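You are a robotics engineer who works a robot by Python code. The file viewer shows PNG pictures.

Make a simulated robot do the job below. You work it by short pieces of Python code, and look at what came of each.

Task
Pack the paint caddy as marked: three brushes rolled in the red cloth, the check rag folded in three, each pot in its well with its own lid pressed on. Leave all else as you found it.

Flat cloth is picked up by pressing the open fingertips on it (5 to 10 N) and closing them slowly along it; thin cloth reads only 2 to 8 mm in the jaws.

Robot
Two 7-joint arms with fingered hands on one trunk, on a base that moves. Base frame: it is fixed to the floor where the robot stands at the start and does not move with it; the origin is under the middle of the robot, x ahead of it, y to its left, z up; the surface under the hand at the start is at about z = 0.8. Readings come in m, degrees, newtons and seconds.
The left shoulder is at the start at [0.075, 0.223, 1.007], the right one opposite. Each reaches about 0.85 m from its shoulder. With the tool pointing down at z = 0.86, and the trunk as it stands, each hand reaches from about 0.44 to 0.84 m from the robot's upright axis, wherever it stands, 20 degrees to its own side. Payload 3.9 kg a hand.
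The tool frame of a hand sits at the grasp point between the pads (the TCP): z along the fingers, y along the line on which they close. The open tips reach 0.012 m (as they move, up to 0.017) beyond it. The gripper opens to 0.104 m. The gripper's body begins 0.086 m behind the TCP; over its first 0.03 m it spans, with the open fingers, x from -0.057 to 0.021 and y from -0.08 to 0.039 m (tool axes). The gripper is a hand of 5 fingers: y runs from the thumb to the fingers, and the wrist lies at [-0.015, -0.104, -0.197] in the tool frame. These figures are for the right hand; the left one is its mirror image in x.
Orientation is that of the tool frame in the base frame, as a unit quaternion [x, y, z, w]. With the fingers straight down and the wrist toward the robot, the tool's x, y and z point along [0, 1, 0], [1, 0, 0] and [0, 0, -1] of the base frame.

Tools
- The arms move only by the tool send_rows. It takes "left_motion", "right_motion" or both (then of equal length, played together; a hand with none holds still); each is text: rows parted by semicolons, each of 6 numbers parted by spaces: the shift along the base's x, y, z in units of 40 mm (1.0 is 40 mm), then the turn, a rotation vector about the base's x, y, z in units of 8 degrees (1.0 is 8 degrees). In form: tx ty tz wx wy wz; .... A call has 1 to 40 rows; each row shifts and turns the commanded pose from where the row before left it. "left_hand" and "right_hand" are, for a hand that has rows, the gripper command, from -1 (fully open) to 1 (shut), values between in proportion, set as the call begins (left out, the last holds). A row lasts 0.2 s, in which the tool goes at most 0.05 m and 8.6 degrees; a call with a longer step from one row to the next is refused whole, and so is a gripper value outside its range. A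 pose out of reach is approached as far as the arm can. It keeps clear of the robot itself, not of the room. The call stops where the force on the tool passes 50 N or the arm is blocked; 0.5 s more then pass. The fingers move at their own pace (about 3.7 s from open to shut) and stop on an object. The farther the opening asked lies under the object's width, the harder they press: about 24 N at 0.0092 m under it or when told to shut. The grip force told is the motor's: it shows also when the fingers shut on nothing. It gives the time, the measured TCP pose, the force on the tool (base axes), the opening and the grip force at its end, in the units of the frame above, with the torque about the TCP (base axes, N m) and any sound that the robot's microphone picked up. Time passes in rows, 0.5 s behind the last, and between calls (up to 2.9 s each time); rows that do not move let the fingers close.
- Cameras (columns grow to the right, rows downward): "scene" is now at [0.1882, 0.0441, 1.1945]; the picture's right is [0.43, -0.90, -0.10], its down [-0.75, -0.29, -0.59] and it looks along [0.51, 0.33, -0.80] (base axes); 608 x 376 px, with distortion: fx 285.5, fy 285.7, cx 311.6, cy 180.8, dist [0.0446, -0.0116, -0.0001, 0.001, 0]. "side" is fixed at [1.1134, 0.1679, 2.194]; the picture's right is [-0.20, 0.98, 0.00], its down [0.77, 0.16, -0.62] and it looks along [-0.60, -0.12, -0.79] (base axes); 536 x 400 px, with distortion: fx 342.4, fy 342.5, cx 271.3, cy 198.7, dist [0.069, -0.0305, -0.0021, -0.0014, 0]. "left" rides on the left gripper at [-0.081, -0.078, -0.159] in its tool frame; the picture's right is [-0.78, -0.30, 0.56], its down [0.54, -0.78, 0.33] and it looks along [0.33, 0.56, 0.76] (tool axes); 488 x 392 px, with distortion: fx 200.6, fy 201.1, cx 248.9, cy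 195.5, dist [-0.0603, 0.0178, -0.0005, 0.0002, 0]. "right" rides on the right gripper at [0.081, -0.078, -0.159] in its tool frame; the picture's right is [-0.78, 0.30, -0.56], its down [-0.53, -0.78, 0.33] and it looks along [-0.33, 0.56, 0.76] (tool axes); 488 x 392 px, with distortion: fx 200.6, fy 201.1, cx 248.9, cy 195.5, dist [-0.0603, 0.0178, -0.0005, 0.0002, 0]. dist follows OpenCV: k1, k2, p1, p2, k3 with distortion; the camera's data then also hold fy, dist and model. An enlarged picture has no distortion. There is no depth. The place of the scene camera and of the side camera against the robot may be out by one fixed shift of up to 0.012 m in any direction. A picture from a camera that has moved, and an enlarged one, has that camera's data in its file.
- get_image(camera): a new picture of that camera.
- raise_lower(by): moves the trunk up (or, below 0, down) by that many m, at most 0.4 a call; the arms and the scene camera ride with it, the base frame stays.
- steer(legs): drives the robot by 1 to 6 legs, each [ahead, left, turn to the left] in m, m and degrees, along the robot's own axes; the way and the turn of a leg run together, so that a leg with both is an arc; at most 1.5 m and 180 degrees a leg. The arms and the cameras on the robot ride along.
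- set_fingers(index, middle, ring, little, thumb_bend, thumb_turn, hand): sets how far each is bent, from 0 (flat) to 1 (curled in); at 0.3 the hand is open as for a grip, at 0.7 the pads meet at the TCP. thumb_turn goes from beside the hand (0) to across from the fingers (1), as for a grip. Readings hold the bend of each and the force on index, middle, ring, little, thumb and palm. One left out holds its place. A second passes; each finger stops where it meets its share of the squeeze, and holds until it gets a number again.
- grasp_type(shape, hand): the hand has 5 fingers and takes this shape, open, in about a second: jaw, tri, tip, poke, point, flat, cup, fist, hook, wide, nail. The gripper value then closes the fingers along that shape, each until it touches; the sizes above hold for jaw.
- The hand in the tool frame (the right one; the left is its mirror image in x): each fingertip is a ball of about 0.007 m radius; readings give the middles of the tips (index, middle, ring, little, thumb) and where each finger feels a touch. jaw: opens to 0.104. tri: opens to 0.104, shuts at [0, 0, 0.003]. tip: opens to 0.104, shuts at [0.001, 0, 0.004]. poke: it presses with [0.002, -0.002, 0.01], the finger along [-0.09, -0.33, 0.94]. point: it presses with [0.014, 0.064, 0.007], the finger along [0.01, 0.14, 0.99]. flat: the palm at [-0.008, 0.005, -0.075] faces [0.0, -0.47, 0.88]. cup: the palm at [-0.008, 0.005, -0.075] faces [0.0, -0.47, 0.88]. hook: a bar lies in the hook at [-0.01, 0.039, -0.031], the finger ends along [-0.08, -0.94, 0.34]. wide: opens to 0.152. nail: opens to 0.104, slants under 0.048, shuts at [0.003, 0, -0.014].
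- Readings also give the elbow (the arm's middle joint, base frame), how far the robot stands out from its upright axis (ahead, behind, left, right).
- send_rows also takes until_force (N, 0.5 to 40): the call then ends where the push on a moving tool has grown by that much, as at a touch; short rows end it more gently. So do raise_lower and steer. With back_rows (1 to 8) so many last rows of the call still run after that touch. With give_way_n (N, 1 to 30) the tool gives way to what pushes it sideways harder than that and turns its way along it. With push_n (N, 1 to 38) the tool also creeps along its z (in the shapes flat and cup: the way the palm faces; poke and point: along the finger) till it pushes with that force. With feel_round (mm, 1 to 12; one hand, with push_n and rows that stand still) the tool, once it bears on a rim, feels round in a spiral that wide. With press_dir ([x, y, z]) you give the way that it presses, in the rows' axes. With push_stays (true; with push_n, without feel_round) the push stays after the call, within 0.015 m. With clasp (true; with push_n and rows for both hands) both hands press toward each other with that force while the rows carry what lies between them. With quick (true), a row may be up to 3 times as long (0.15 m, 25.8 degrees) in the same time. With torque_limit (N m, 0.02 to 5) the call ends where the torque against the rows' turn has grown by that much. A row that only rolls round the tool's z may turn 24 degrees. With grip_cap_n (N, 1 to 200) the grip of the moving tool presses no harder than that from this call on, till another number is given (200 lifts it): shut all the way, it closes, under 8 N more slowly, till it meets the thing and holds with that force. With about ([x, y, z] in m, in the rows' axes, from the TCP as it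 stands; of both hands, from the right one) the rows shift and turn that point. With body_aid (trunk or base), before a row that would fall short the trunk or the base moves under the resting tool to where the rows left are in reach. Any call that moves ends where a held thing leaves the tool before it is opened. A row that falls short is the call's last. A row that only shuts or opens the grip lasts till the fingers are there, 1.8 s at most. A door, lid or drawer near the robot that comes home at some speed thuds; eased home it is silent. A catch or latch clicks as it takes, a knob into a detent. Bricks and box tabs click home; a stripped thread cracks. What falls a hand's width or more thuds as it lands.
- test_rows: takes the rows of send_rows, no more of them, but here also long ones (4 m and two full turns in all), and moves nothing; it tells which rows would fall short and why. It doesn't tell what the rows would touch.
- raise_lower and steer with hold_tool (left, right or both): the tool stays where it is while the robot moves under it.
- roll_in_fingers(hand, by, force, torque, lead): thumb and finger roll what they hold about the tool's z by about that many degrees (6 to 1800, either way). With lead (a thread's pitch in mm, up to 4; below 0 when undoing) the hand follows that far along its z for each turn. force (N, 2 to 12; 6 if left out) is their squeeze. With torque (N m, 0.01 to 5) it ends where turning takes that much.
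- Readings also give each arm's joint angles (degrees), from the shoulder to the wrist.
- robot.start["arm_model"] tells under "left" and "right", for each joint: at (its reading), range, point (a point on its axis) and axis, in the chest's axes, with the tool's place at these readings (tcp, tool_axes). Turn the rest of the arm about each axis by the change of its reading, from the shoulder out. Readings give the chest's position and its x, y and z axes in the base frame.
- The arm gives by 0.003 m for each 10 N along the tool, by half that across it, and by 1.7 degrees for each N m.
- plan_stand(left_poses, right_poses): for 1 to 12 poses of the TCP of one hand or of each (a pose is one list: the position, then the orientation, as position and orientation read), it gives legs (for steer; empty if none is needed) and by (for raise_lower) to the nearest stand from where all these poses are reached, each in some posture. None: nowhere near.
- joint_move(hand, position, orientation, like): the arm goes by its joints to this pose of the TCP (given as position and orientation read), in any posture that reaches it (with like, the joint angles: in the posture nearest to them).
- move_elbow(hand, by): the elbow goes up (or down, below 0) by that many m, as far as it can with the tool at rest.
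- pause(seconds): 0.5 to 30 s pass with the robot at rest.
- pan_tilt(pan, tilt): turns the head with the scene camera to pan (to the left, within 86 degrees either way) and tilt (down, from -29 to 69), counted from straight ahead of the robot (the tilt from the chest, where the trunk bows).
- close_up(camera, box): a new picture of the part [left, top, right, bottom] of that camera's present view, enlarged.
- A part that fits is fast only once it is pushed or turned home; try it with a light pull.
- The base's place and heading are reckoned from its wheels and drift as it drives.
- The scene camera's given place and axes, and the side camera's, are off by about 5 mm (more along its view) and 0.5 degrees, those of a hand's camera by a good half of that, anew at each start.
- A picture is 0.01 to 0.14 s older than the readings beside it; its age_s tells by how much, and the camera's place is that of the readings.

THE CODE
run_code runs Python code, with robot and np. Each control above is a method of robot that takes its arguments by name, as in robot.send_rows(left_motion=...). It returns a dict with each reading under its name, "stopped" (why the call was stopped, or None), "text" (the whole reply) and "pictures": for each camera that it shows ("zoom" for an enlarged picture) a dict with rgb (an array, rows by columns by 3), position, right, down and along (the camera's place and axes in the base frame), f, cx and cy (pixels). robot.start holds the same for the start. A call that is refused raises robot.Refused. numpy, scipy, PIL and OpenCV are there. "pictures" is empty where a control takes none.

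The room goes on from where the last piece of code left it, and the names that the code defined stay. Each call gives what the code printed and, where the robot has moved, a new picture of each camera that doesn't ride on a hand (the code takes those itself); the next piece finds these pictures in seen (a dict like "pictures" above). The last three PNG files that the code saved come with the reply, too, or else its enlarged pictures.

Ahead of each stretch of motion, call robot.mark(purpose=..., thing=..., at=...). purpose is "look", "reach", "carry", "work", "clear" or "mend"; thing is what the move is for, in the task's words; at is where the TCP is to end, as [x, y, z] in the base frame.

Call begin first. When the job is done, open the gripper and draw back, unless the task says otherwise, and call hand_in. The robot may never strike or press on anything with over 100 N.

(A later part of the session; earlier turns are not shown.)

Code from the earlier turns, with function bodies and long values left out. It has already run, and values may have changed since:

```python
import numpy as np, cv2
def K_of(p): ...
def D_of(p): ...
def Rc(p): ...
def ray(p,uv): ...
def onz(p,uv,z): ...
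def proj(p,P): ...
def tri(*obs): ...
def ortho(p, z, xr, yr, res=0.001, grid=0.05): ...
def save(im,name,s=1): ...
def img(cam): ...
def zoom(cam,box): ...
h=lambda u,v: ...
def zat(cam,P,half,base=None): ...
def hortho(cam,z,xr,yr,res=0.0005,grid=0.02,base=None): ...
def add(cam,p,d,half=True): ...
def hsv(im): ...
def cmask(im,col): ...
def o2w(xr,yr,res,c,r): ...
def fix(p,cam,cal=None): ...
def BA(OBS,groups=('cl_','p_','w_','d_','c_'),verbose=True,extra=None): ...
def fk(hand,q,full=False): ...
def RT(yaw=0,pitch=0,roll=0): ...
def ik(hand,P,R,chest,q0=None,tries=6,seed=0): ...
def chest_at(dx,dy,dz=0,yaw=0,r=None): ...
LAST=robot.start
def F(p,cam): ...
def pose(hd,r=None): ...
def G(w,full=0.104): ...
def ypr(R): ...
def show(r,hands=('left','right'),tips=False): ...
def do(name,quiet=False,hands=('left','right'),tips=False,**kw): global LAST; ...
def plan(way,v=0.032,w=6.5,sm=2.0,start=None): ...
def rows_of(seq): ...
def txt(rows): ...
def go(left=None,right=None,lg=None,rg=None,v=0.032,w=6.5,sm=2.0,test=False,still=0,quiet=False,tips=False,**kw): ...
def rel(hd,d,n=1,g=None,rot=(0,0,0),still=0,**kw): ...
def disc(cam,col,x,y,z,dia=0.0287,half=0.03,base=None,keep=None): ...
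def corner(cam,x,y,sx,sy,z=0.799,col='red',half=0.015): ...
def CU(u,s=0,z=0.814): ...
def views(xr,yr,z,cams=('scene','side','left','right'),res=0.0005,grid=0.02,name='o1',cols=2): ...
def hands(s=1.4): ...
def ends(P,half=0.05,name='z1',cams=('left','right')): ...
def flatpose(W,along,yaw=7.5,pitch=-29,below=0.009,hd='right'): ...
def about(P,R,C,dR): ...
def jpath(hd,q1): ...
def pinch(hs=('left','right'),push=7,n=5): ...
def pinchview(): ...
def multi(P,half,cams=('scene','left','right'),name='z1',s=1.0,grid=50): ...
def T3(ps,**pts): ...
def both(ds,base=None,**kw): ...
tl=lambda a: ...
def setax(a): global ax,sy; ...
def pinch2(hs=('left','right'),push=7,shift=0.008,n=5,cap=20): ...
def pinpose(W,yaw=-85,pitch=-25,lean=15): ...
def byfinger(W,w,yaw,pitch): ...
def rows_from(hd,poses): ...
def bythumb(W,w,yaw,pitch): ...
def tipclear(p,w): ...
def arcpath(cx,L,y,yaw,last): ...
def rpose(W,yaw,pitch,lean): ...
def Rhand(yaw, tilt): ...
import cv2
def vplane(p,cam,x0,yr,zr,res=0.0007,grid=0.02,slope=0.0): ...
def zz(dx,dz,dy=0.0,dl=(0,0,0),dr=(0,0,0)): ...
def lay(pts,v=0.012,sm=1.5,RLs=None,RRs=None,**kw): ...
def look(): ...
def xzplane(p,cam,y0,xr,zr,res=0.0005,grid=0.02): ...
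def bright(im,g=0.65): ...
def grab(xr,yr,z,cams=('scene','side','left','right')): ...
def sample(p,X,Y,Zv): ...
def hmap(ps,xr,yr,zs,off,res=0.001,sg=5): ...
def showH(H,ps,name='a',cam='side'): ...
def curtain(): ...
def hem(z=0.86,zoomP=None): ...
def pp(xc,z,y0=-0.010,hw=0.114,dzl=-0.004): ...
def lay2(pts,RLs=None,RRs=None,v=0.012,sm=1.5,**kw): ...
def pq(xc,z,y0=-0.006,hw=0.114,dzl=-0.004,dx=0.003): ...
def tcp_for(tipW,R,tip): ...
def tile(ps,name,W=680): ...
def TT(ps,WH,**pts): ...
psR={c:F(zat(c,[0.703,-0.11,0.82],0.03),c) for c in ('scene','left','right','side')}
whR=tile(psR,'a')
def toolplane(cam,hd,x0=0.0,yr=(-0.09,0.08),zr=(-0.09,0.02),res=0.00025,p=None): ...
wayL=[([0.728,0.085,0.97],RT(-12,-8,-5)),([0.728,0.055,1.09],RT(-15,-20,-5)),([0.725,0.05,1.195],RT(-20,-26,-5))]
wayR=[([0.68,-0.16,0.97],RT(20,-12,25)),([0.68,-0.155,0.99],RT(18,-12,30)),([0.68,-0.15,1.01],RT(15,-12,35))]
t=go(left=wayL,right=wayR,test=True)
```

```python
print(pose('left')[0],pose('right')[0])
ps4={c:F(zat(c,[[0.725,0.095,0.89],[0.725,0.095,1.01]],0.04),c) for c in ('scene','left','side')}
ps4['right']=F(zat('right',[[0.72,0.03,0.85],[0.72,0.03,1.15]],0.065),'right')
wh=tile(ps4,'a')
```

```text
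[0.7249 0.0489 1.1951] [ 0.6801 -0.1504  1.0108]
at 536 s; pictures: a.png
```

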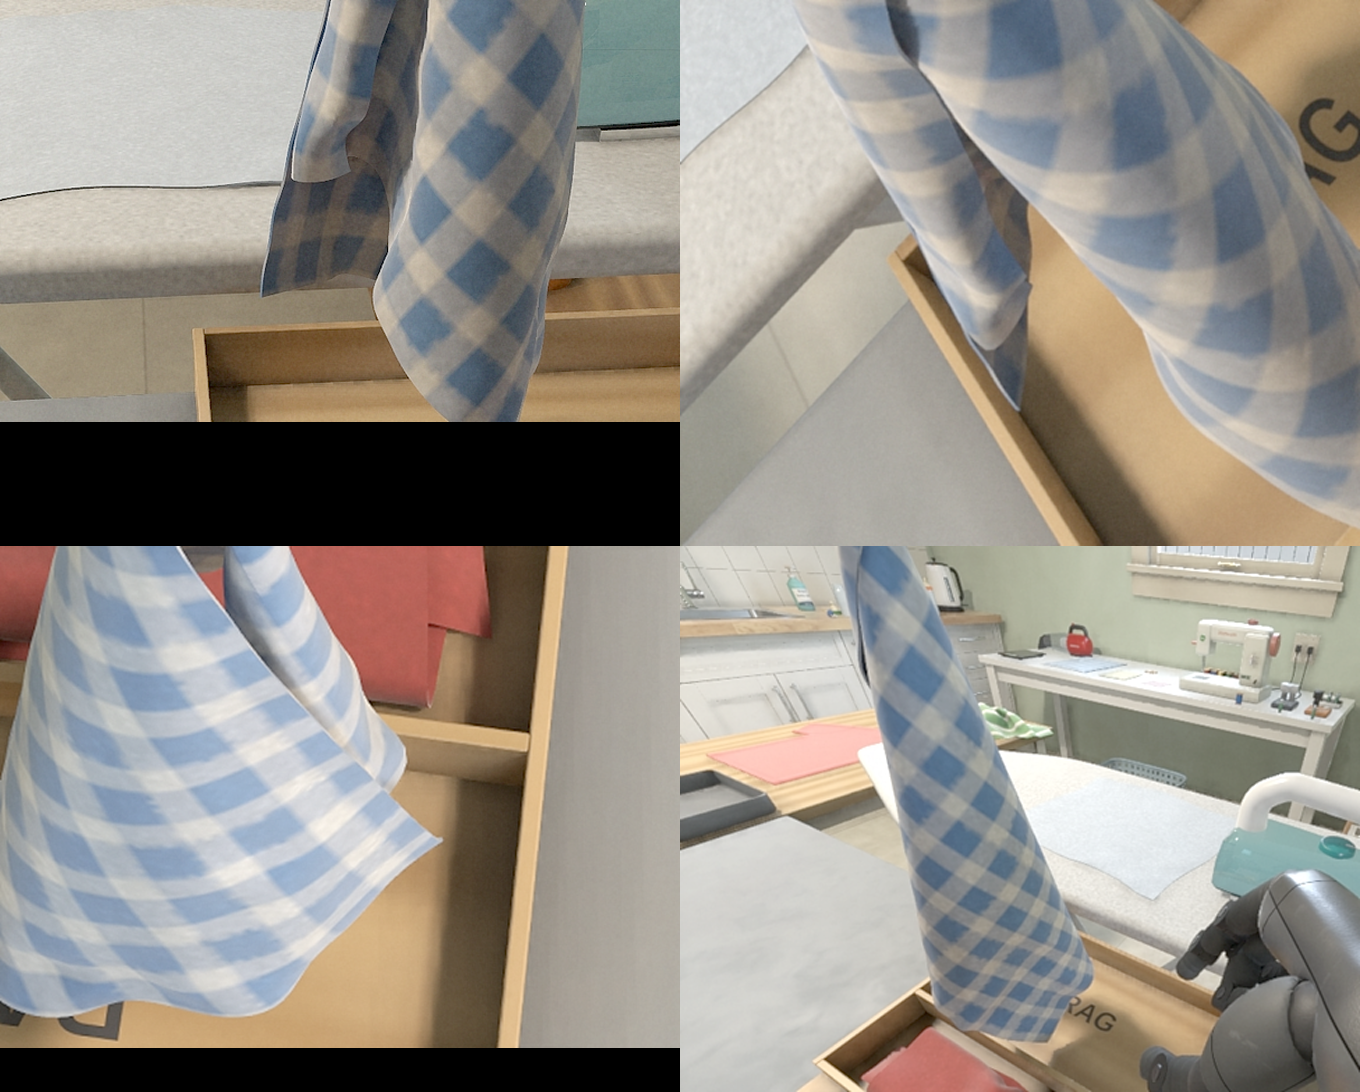

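```python
TT(ps4,wh,corner=[(351,172),(1030,283)],bend=[(292,179),(990,349),(403,770)],HL=[(261,296),(1019,410),(441,841)],front=[(374,290),(1150,350)])
for PL_,yl in [([0.715,0.0,1.20],15),([0.70,0.03,1.20],25),([0.69,0.05,1.20],35),([0.68,0.08,1.20],45)]:
    Rl=RT(yl,-22,0); az=np.radians(100+yl+20); C=np.array(PL_)+np.array([0.06*np.cos(az),0.06*np.sin(az),-0.22]); a=np.degrees(az)-180
    Rr=RT(a+90,-5,-38)
    t=robot.test_rows(left_motion=rows_from('left',[(np.array(PL_),Rl)]*3),right_motion=rows_from('right',[(np.array([0.60,-0.08,1.02]),RT(25,-10,0)),(C-Rr.apply([0,0,0.06]),Rr),(C,Rr)]))['text']
    print(PL_,yl,C.round(3),round(a),t.split('\n')[0][:300])
```

```text
corner (array([0.7155, 0.0903, 0.9675]), [0.0, 0.0])
bend (array([0.7152, 0.1118, 0.963 ]), [0.0026, 0.0029, 0.0029])
HL (array([0.7176, 0.1242, 0.9118]), [0.0017, 0.0016, 0.0025])
front (array([0.7005, 0.0782, 0.9246]), [0.0008, 0.0008])
[0.715, 0.0, 1.2] 15 [0.673 0.042 0.98 ] -45 left hand would fall short: row 1, 2, 3 (row 1: the arm would meet the robot's body; short by 0.027 m and 20.0 degrees; no clear posture reaches the last pose from here; it does with the base 0.1 m ahead and 0.0 to the left and the trunk moved by 0.15; it does with the tool turned by [-13.0, -26.0, 
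[0.7, 0.03, 1.2] 25 [0.651 0.064 0.98 ] -35 left hand would fall short: row 1, 2, 3 (row 1: the arm would meet the robot's body; short by 0.015 m and 23.0 degrees; no clear posture reaches the last pose from here; it does with the base 0.071 m ahead and -0.071 to the left; it does with the tool turned by [-9.0, -28.0, -8.0] degrees about the 
[0.69, 0.05, 1.2] 35 [0.636 0.075 0.98 ] -25 left hand would fall short: row 1, 2, 3 (row 1: the arm would meet the robot's body; short by 0.017 m and 28.0 degrees; no clear posture reaches the last pose from here; it does with the base 0.1 m ahead and 0.0 to the left and the trunk moved by 0.15; it does with the tool turned by [-4.0, -29.0, -
[0.68, 0.08, 1.2] 45 [0.622 0.096 0.98 ] -15 left hand would fall short: row 1, 2, 3 (row 1: the arm would meet the robot's body; short by 0.025 m and 31.0 degrees; no clear posture reaches the last pose from here; it does with the base 0.1 m ahead and 0.0 to the left and the trunk moved by 0.15; it does with the tool turned by [1.0, -29.0, -8
at 536 s; pictures: scene, side
```

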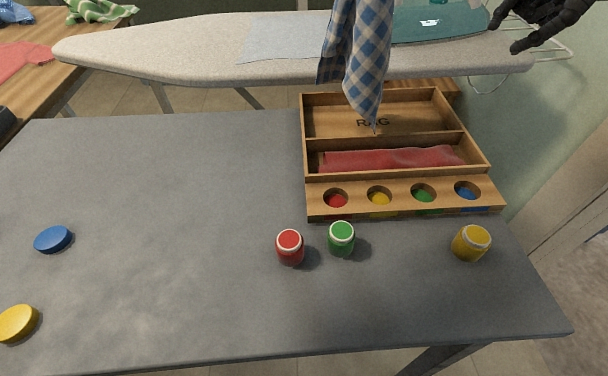

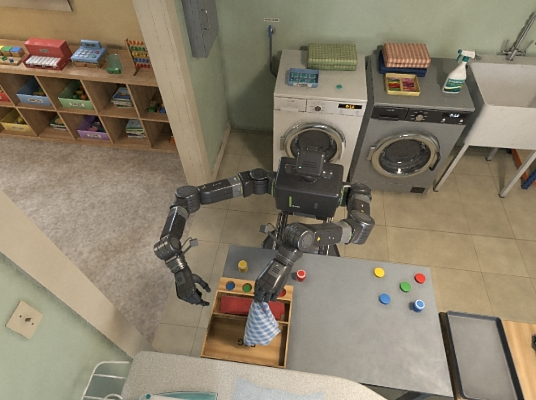

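```python
def ok(t): return 'every row is in reach' in t
res=[]
for PL_ in ([0.70,0.12,1.20],[0.68,0.17,1.20],[0.66,0.22,1.21]):
  for yl in (10,25,40):
    for pl in (-26,-42):
        Rl=RT(yl,pl,-5)
        t=robot.test_rows(left_motion=rows_from('left',[(np.array(PL_),Rl)]))['text']
        if not ok(t): print(PL_,yl,pl,'left no'); continue
        az=np.radians(100+yl+20); C=np.array(PL_)+np.array([0.055*np.cos(az),0.055*np.sin(az),-0.22]); a=np.degrees(az)-180
        out=[]
        for a2 in (a,a+20):
            Rr=RT(a2+90,-5,-42)
            t=robot.test_rows(left_motion=rows_from('left',[(np.array(PL_),Rl)]*3),right_motion=rows_from('right',[(np.array([0.58,-0.02,1.02]),RT(30,-10,0)),(C-Rr.apply([0,0,0.06]),Rr),(C,Rr)]))['text']
            out.append((round(a2),ok(t) or t[:90]))
        print(PL_,yl,pl,C.round(3),out)
```

```text
[0.7, 0.12, 1.2] 10 -26 [0.665 0.162 0.98 ] [(-50, True), (-30, True)]
[0.7, 0.12, 1.2] 10 -42 [0.665 0.162 0.98 ] [(-50, True), (-30, True)]
[0.7, 0.12, 1.2] 25 -26 [0.655 0.152 0.98 ] [(-35, True), (-15, True)]
[0.7, 0.12, 1.2] 25 -42 [0.655 0.152 0.98 ] [(-35, True), (-15, True)]
[0.7, 0.12, 1.2] 40 -26 left no
[0.7, 0.12, 1.2] 40 -42 [0.648 0.139 0.98 ] [(-20, True), (0, True)]
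[0.68, 0.17, 1.2] 10 -26 [0.645 0.212 0.98 ] [(-50, True), (-30, True)]
[0.68, 0.17, 1.2] 10 -42 [0.645 0.212 0.98 ] [(-50, True), (-30, True)]
[0.68, 0.17, 1.2] 25 -26 [0.635 0.202 0.98 ] [(-35, True), (-15, True)]
[0.68, 0.17, 1.2] 25 -42 [0.635 0.202 0.98 ] [(-35, True), (-15, True)]
[0.68, 0.17, 1.2] 40 -26 [0.628 0.189 0.98 ] [(-20, True), (0, True)]
[0.68, 0.17, 1.2] 40 -42 [0.628 0.189 0.98 ] [(-20, True), (0, True)]
[0.66, 0.22, 1.21] 10 -26 [0.625 0.262 0.99 ] [(-50, True), (-30, True)]
[0.66, 0.22, 1.21] 10 -42 [0.625 0.262 0.99 ] [(-50, "right hand would fall short: row 2 (row 2: the arm would meet the robot's body; short by 0"), (-30, True)]
[0.66, 0.22, 1.21] 25 -26 [0.615 0.252 0.99 ] [(-35, True), (-15, True)]
[0.66, 0.22, 1.21] 25 -42 [0.615 0.252 0.99 ] [(-35, True), (-15, True)]
[0.66, 0.22, 1.21] 40 -26 [0.608 0.239 0.99 ] [(-20, True), (0, True)]
[0.66, 0.22, 1.21] 40 -42 [0.608 0.239 0.99 ] [(-20, True), (0, True)]
at 536 s; pictures: scene, side
```

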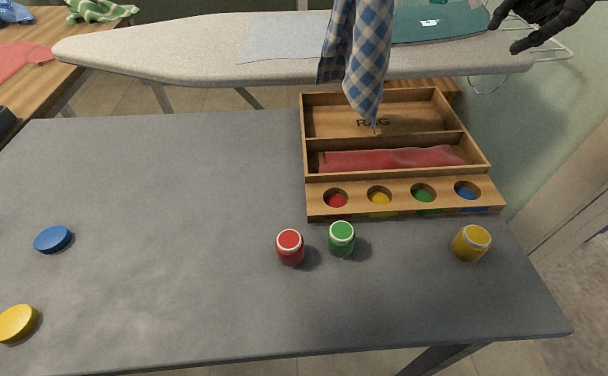

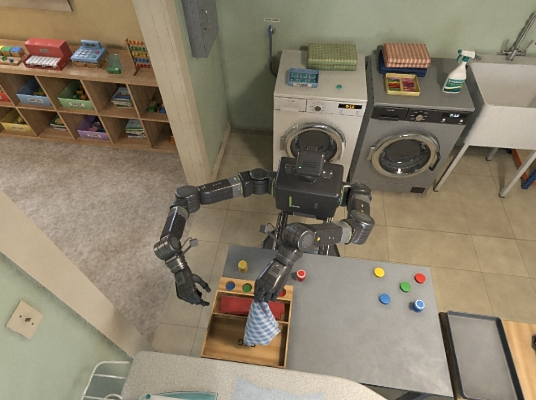

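```python
RLt=RT(28,-32,-5); RRg=RT(58,-5,-40)
wayL=[([0.712,0.09,1.203],RT(5,-29,-5)),([0.70,0.125,1.207],RLt)]
wayR=[([0.59,-0.07,1.03],RT(32,-10,0)),([0.575,0.11,1.035],RRg)]
t=go(left=wayL,right=wayR,test=True)
robot.mark(purpose='mend',thing='check rag: take its other end corner',at=[0.655,0.15,0.985])
if 'every row is in reach' in str(t):
    go(left=wayL,right=wayR,v=0.022,w=6,sm=2,still=4)
    ps4={c:F(zat(c,[[0.66,0.15,0.92],[0.66,0.15,1.02]],0.045),c) for c in ('scene','left','right','side')}; wh=tile(ps4,'a')
```

```text
15 rows: every row is in reach
left fingertips at the last pose, as now bent (base frame): [[0.705, 0.126, 1.206], [0.665, 0.123, 1.255], [0.653, 0.136, 1.258], [0.643, 0.145, 1.261], [0.696, 0.13, 1.201]]
right fingertips at the last pose, as now bent (base frame): [[0.591, 0.132, 1.034], [0.551, 0.116, 1.076], [0.555, 0.109, 1.092], [0.558, 0.104, 1.104], [0.562, 0.086, 1.03]]
t 540.6 stopped: None | base [0.0268, 0.1315, 0.0] chest z 1.014
  left [0.7002 0.1257 1.2073] [ 28.1 -32.1  -5.1] F [-0.2, 0.7, 0.1] open 0.0 grip 20.1 ff [0.0, 0.0, 0.1, 0.0, 0.0, 0.0] q [142, -6, -94, 49, 57, -91, 75]
  right [0.5749 0.1106 1.0346] [ 58.1  -5.2 -40. ] F [-0.4, 0.0, 0.5] open 0.0398 grip 0.1 ff [0.1, 0.0, 0.1, 0.1, 0.1, 0.0] q [137, 28, -94, 111, 70, -68, 23]
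  note: ["left joints allow a turn about the tool's z of: [100.0, -10.0]", "right joints allow a turn about the tool's z of: [150.0, -40.0]"]
at 541 s; pictures: scene, side, a.png
```

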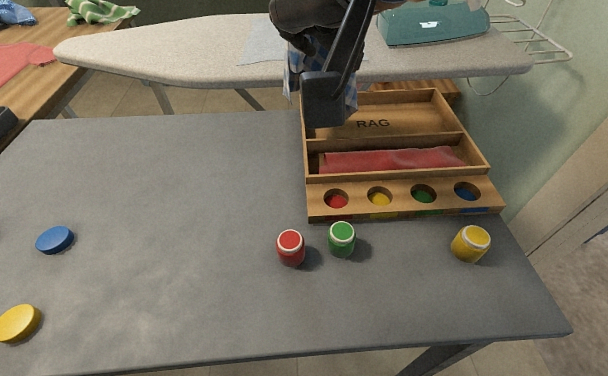

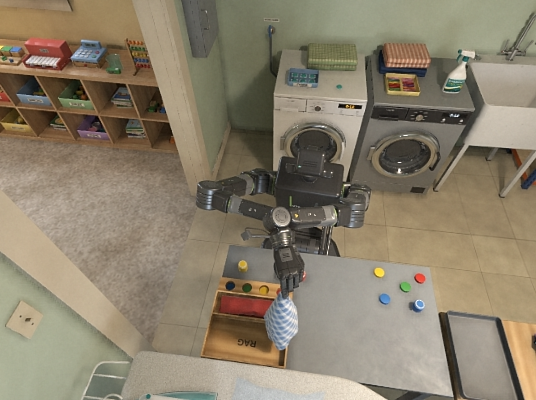

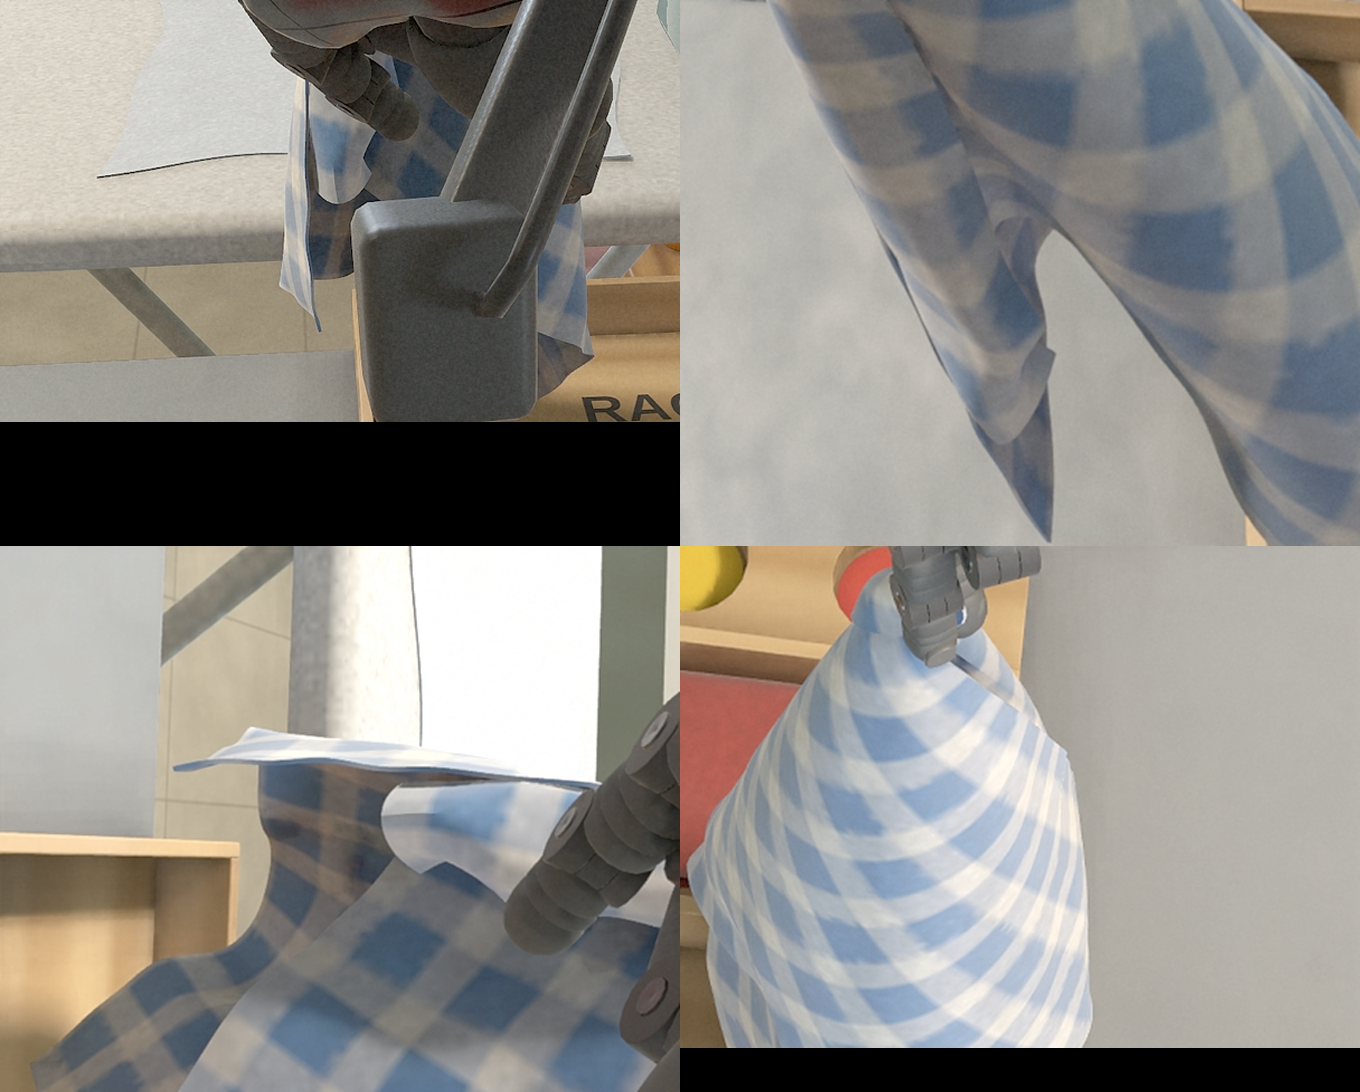

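```python
TT(ps4,wh,corner=[(371,177),(1056,353),(415,873)],bend=[(335,203),(1005,445),(383,828)],HL=[(320,331),(1050,541),(174,769)],notch=[(363,160),(1047,325),(447,862)],left_end=[(318,180),(968,405),(400,786)])
ps6={c:F(zat(c,[0.668,0.16,0.985],0.022),c) for c in ('scene','left','right')}; wh6=tile(ps6,'a')
```

```text
corner (array([0.6617, 0.1433, 0.9804]), [0.0019, 0.0002, 0.0018])
bend (array([0.6427, 0.1537, 0.9799]), [0.0039, 0.0012, 0.0033])
HL (array([0.6362, 0.1638, 0.9297]), [0.002, 0.0009, 0.0018])
notch (array([0.6655, 0.1456, 0.9856]), [0.0026, 0.0019, 0.0026])
left_end (array([0.6464, 0.1615, 0.9841]), [0.0023, 0.0015, 0.0008])
at 541 s; pictures: a.png
```

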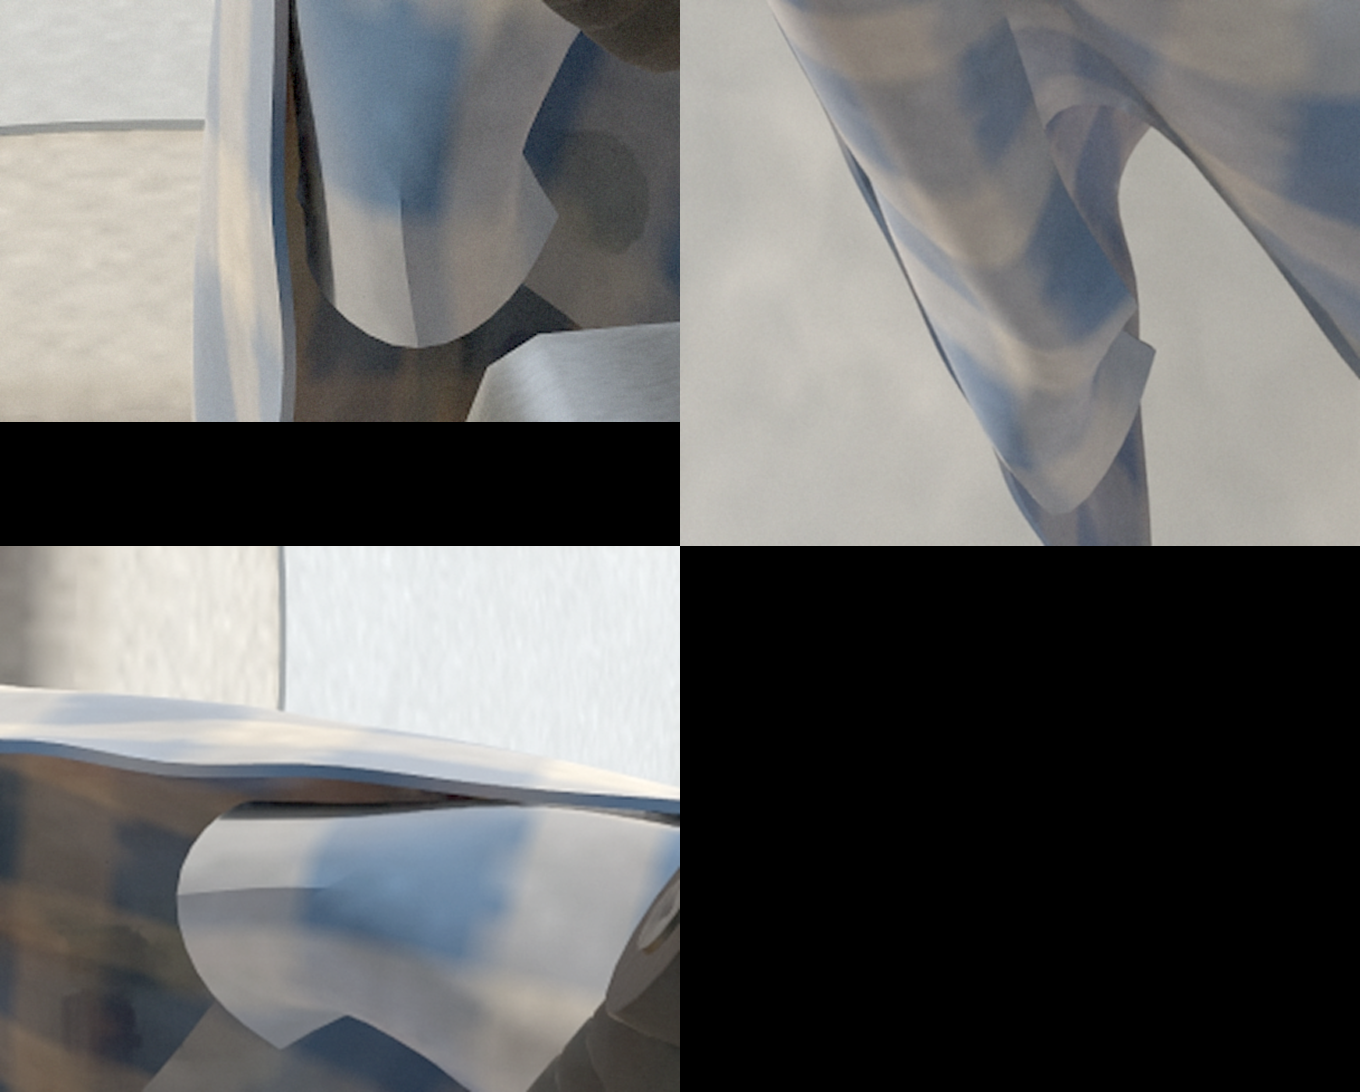

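```python
RRg=RT(75,-3,-45)
wayR=[([0.615,0.130,0.975],RT(70,-4,-44)),([0.648,0.130,0.966],RRg),([0.649,0.153,0.968],RRg),([0.650,0.154,0.995],RRg)]
t=go(right=wayR,test=True)
if 'every row is in reach' in str(t):
    go(right=wayR,rg=G(0.026),v=[0.016,0.012,0.009,0.009],sm=1.2,still=1,tips=True)
    ps6={c:F(zat(c,[0.655,0.155,0.99],0.03),c) for c in ('scene','left','right','side')}; wh6=tile(ps6,'a')
```

```text
7 rows: every row is in reach
right fingertips at the last pose, as now bent (base frame): [[0.66, 0.18, 0.994], [0.623, 0.155, 1.035], [0.627, 0.15, 1.051], [0.631, 0.147, 1.064], [0.645, 0.127, 0.992]]
t 544.8 stopped: None | base [0.0268, 0.1315, 0.0] chest z 1.0122
  right [0.6496 0.1545 0.9959] [ 75.2  -3.  -44.8] F [-0.6, 0.0, 0.4] open 0.0265 grip 0.1 ff [0.0, 0.0, 0.0, 0.0, 0.0, 0.0] q [129, 23, -98, 97, 69, -49, 0]
    tips [[-0.0002, 0.0198, 0.0045], [-0.01, -0.0045, -0.0469], [-0.0253, -0.0064, -0.0554], [-0.0363, -0.0083, -0.061], [0.0001, -0.0209, 0.0031]] [0.59, 0.93, 0.95, 0.96, 0.6, 1.0]
  note: ["right joints allow a turn about the tool's z of: [170.0, -130.0]"]
at 545 s; pictures: scene, side, a.png
```

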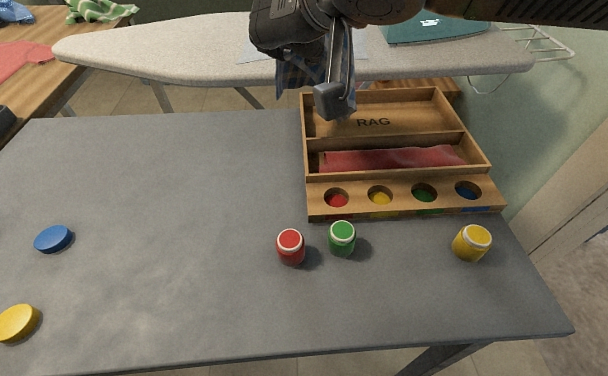

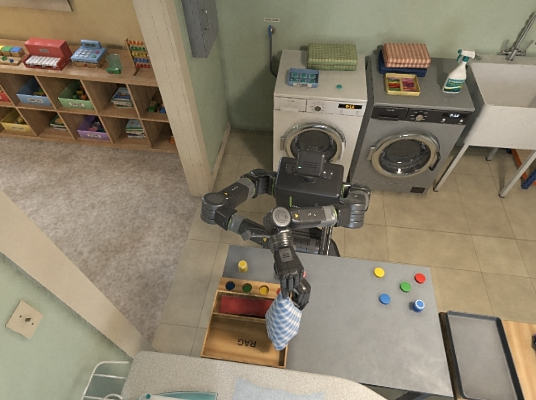

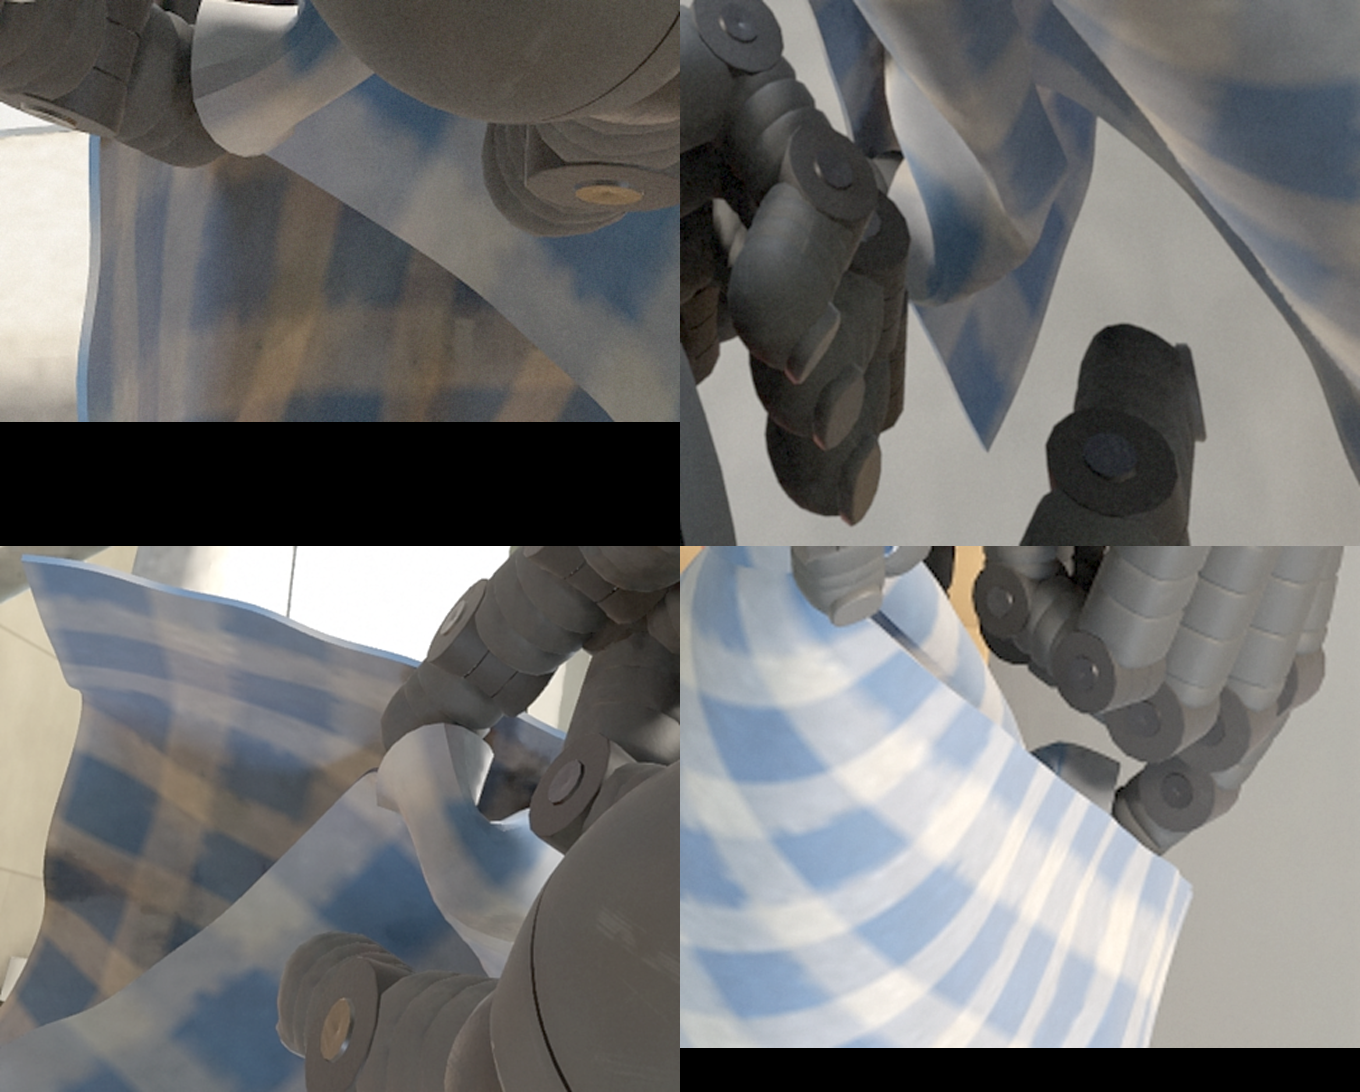

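```python
TT(ps6,wh6,corner=[(265,155),(378,805)],apex=[(196,95),(445,725)],edge=[(375,72),(443,915),(1030,258)],dark=[(320,25),(495,860)])
P,R=pose('right'); print([ (P+R.apply(t)).round(4) for t in np.array(LAST['right_fingertips'])[[0,4]]])
```

```text
corner (array([0.6574, 0.1646, 0.9885]), [0.0036, 0.0036])
apex (array([0.6429, 0.1717, 1.0007]), [0.0016, 0.0016])
edge (array([0.6559, 0.151 , 0.9995]), [0.0053, 0.0048, 0.0012])
dark (array([0.637 , 0.1561, 1.0111]), [0.0037, 0.0037])
[array([0.6579, 0.1729, 0.9939]), array([0.6463, 0.1339, 0.9925])]
at 545 s; pictures: none, as the robot has not moved
```

```python
go(right=[([0.651,0.166,0.996],RRg),([0.652,0.167,1.003],RRg)],v=0.006,sm=1.2,still=1)
ps6={c:F(zat(c,[0.655,0.165,0.995],0.03),c) for c in ('scene','left','right')}; wh6=tile(ps6,'a')
```

```text
t 546.6 stopped: None | base [0.0268, 0.1315, 0.0] chest z 1.0122
  right [0.6519 0.1669 1.0024] [ 74.8  -3.1 -45.2] F [-0.6, -0.1, 0.4] open 0.0265 grip 0.0 ff [0.0, 0.1, 0.0, 0.0, 0.1, 0.0] q [130, 21, -98, 95, 68, -49, 1]
  note: ["right joints allow a turn about the tool's z of: [160.0, -110.0]"]
at 547 s; pictures: scene, side, a.png
```

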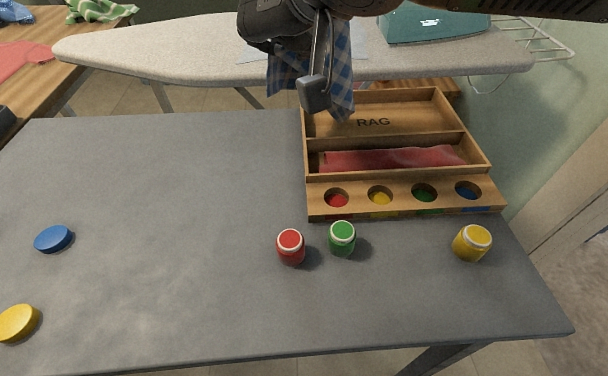

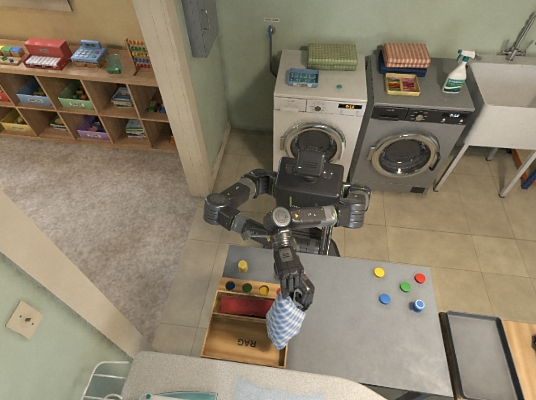

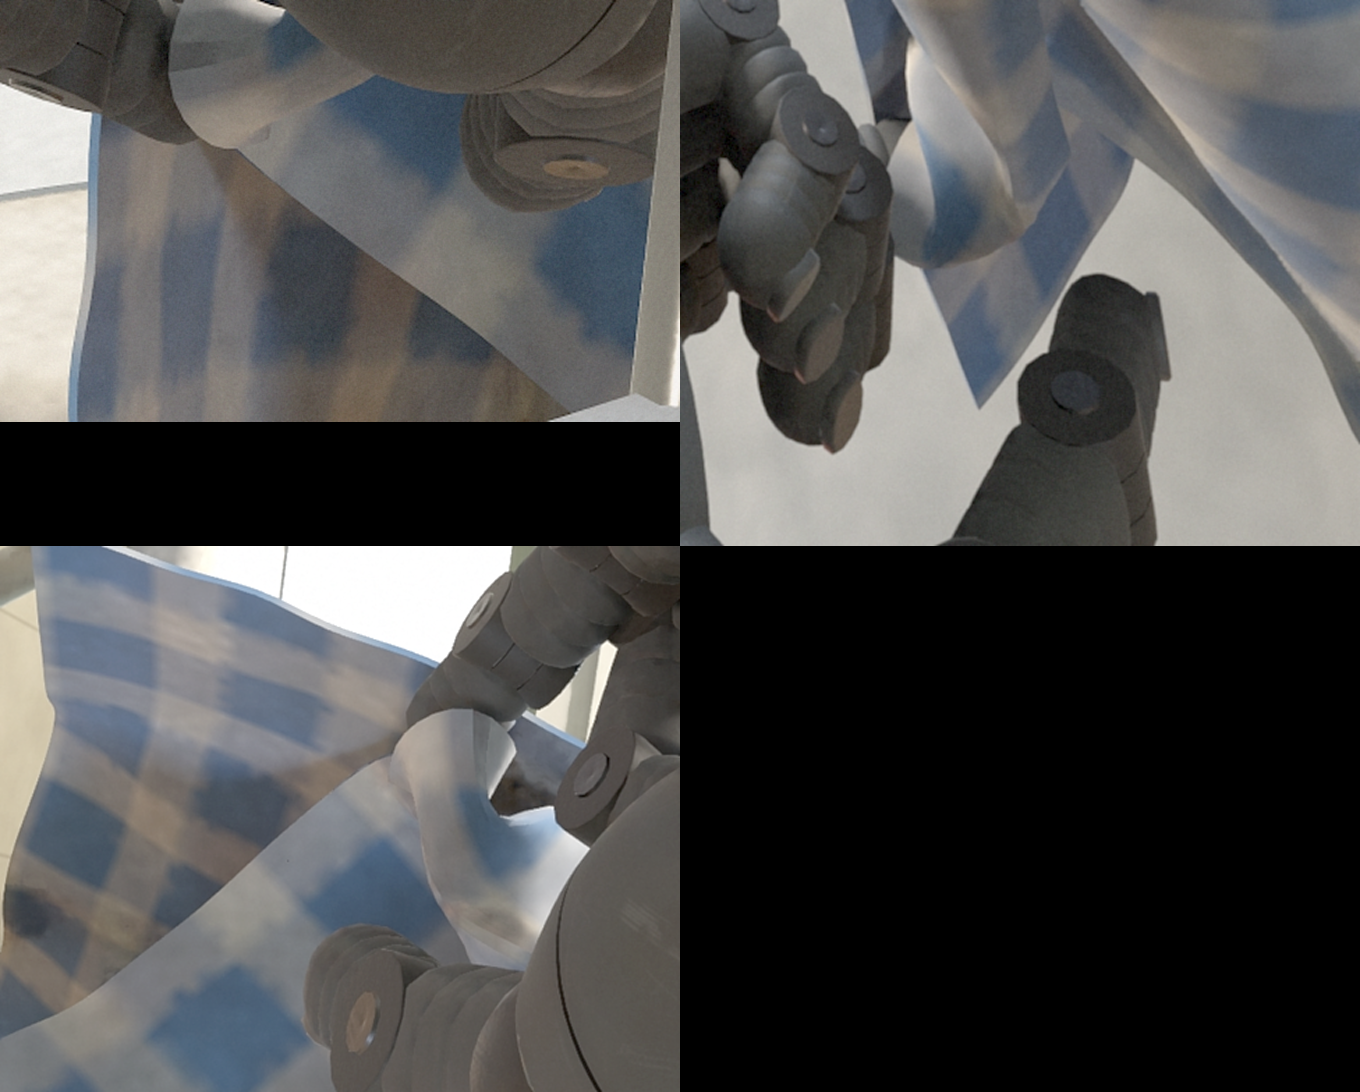

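```python
do('send_rows',right_motion='0 0 0 0 0 0',right_hand=1,grip_cap_n=20,hands=('right',),tips=True)
a=zat('right',[0.655,0.165,1.0],0.025)
go(right=[([0.615,0.145,1.02],RT(62,-5,-35))],v=0.012,sm=1.5,still=1)
ps6={c:F(zat(c,[0.63,0.15,1.0],0.05),c) for c in ('scene','left','right')}; ps6['a']=a; wh6=tile(ps6,'a')
```

```text
t 549.0 stopped: None | base [0.0268, 0.1315, 0.0] chest z 1.0121
  right [0.6519 0.1667 1.0022] [ 74.8  -3.1 -45.2] F [-0.6, 0.0, 0.4] open 0.0 grip 20.2 ff [0.0, 0.0, 0.0, 0.1, 0.0, 0.0] q [130, 21, -98, 95, 68, -49, 1]
    tips [[0.0016, 0.0039, 0.0046], [-0.0091, -0.0033, -0.0528], [-0.0255, -0.0073, -0.061], [-0.0362, -0.007, -0.0656], [-0.0001, -0.0087, 0.0045]] [0.68, 0.97, 0.99, 0.99, 0.7, 1.0]
  note: ["right joints allow a turn about the tool's z of: [160.0, -110.0]"]
t 551.4 stopped: None | base [0.0268, 0.1315, 0.0] chest z 1.0129
  right [0.6154 0.1455 1.0204] [ 62.1  -5.1 -34.7] F [-0.4, 0.2, 0.4] open 0.0 grip 19.9 ff [0.0, 0.0, 0.0, 0.0, 0.0, 0.0] q [134, 22, -95, 98, 75, -59, 14]
  note: ["right joints allow a turn about the tool's z of: [140.0, -50.0]"]
at 552 s; pictures: scene, side, a.png
```

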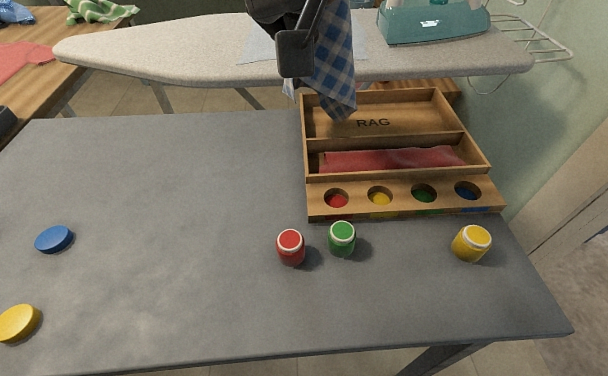

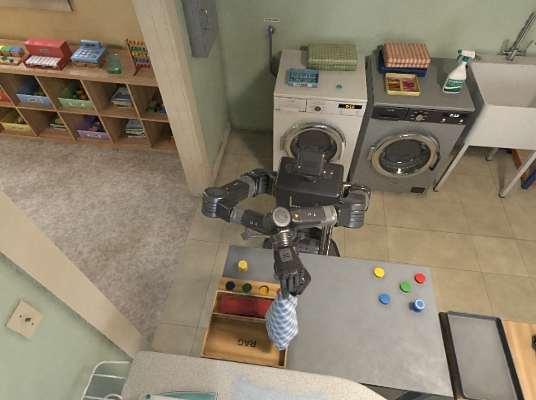

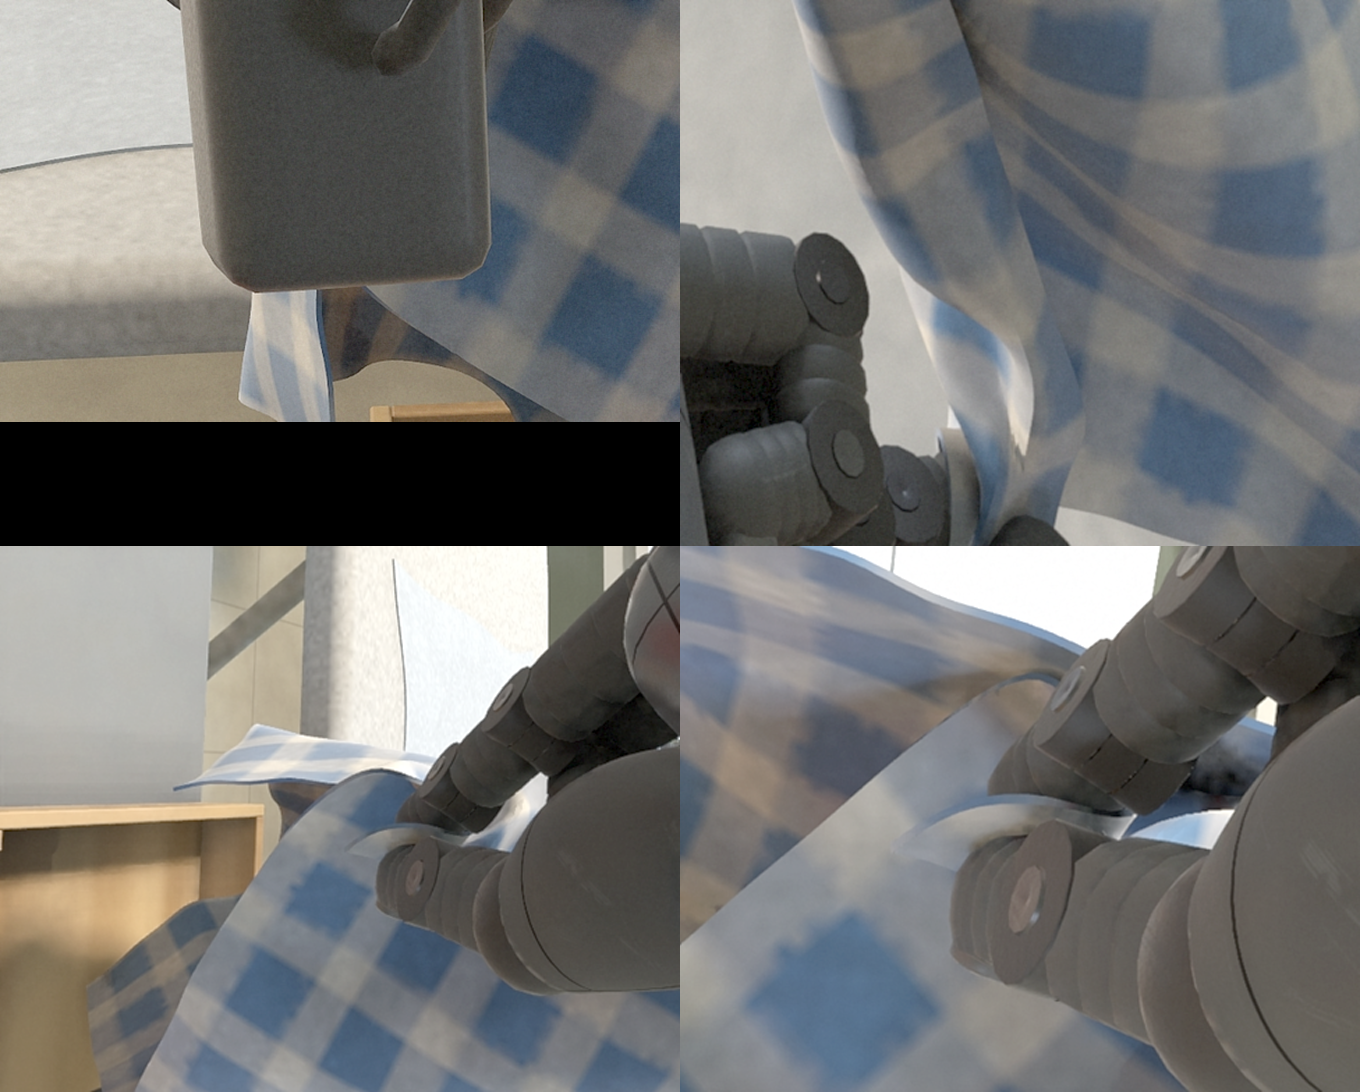

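```python
RLc=RT(-5,-26,-15); RRc=RT(0,-26,0)
wayL=[([0.708,0.125,1.207],RT(18,-30,-7)),([0.722,0.118,1.195],RT(5,-28,-11)),([0.742,0.107,1.175],RLc)]
wayR=[([0.605,0.05,1.06],RT(42,-10,-20)),([0.665,-0.05,1.125],RT(20,-20,-8)),([0.750,-0.106,1.175],RRc)]
for a,b in zip(wayL,wayR): print(np.linalg.norm(np.array(a[0])-b[0]))
t=go(left=wayL,right=wayR,test=True)
robot.mark(purpose='carry',thing='check rag',at=wayL[-1][0])
if 'every row is in reach' in str(t):
    go(left=wayL,right=wayR,v=0.02,w=5.5,sm=2,still=3)
    curtain(); hem()
```

```text
0.19453277358841106
0.19071706793048177
0.21315018179677914
14 rows: every row is in reach
left fingertips at the last pose, as now bent (base frame): [[0.745, 0.103, 1.174], [0.718, 0.133, 1.223], [0.717, 0.15, 1.224], [0.715, 0.163, 1.226], [0.739, 0.113, 1.169]]
right fingertips at the last pose, as now bent (base frame): [[0.756, -0.104, 1.173], [0.722, -0.115, 1.226], [0.718, -0.131, 1.233], [0.714, -0.143, 1.236], [0.744, -0.106, 1.168]]
t 556.5 stopped: None | base [0.0268, 0.1315, 0.0] chest z 1.0133
  left [0.7412 0.1026 1.1747] [ -4.8 -26.  -15. ] F [1.2, -7.0, 0.4] open 0.0 grip 19.7 ff [0.0, 0.0, 0.0, 0.0, 0.1, 0.0] q [131, 9, -80, 56, 70, -62, 51]
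  right [ 0.7508 -0.1022  1.1748] [  0.8 -25.8  -0.5] F [-1.9, 7.8, -0.2] open 0.0 grip 19.6 ff [0.0, 0.0, 0.1, 0.1, 0.1, 0.0] q [138, 33, -92, 64, 75, -64, 34]
  note: ["left joints allow a turn about the tool's z of: [60.0, -50.0]", "right joints allow a turn about the tool's z of: [70.0, -60.0]"]
at 559 s; pictures: scene, side, a.png, b.png, o1.png
```

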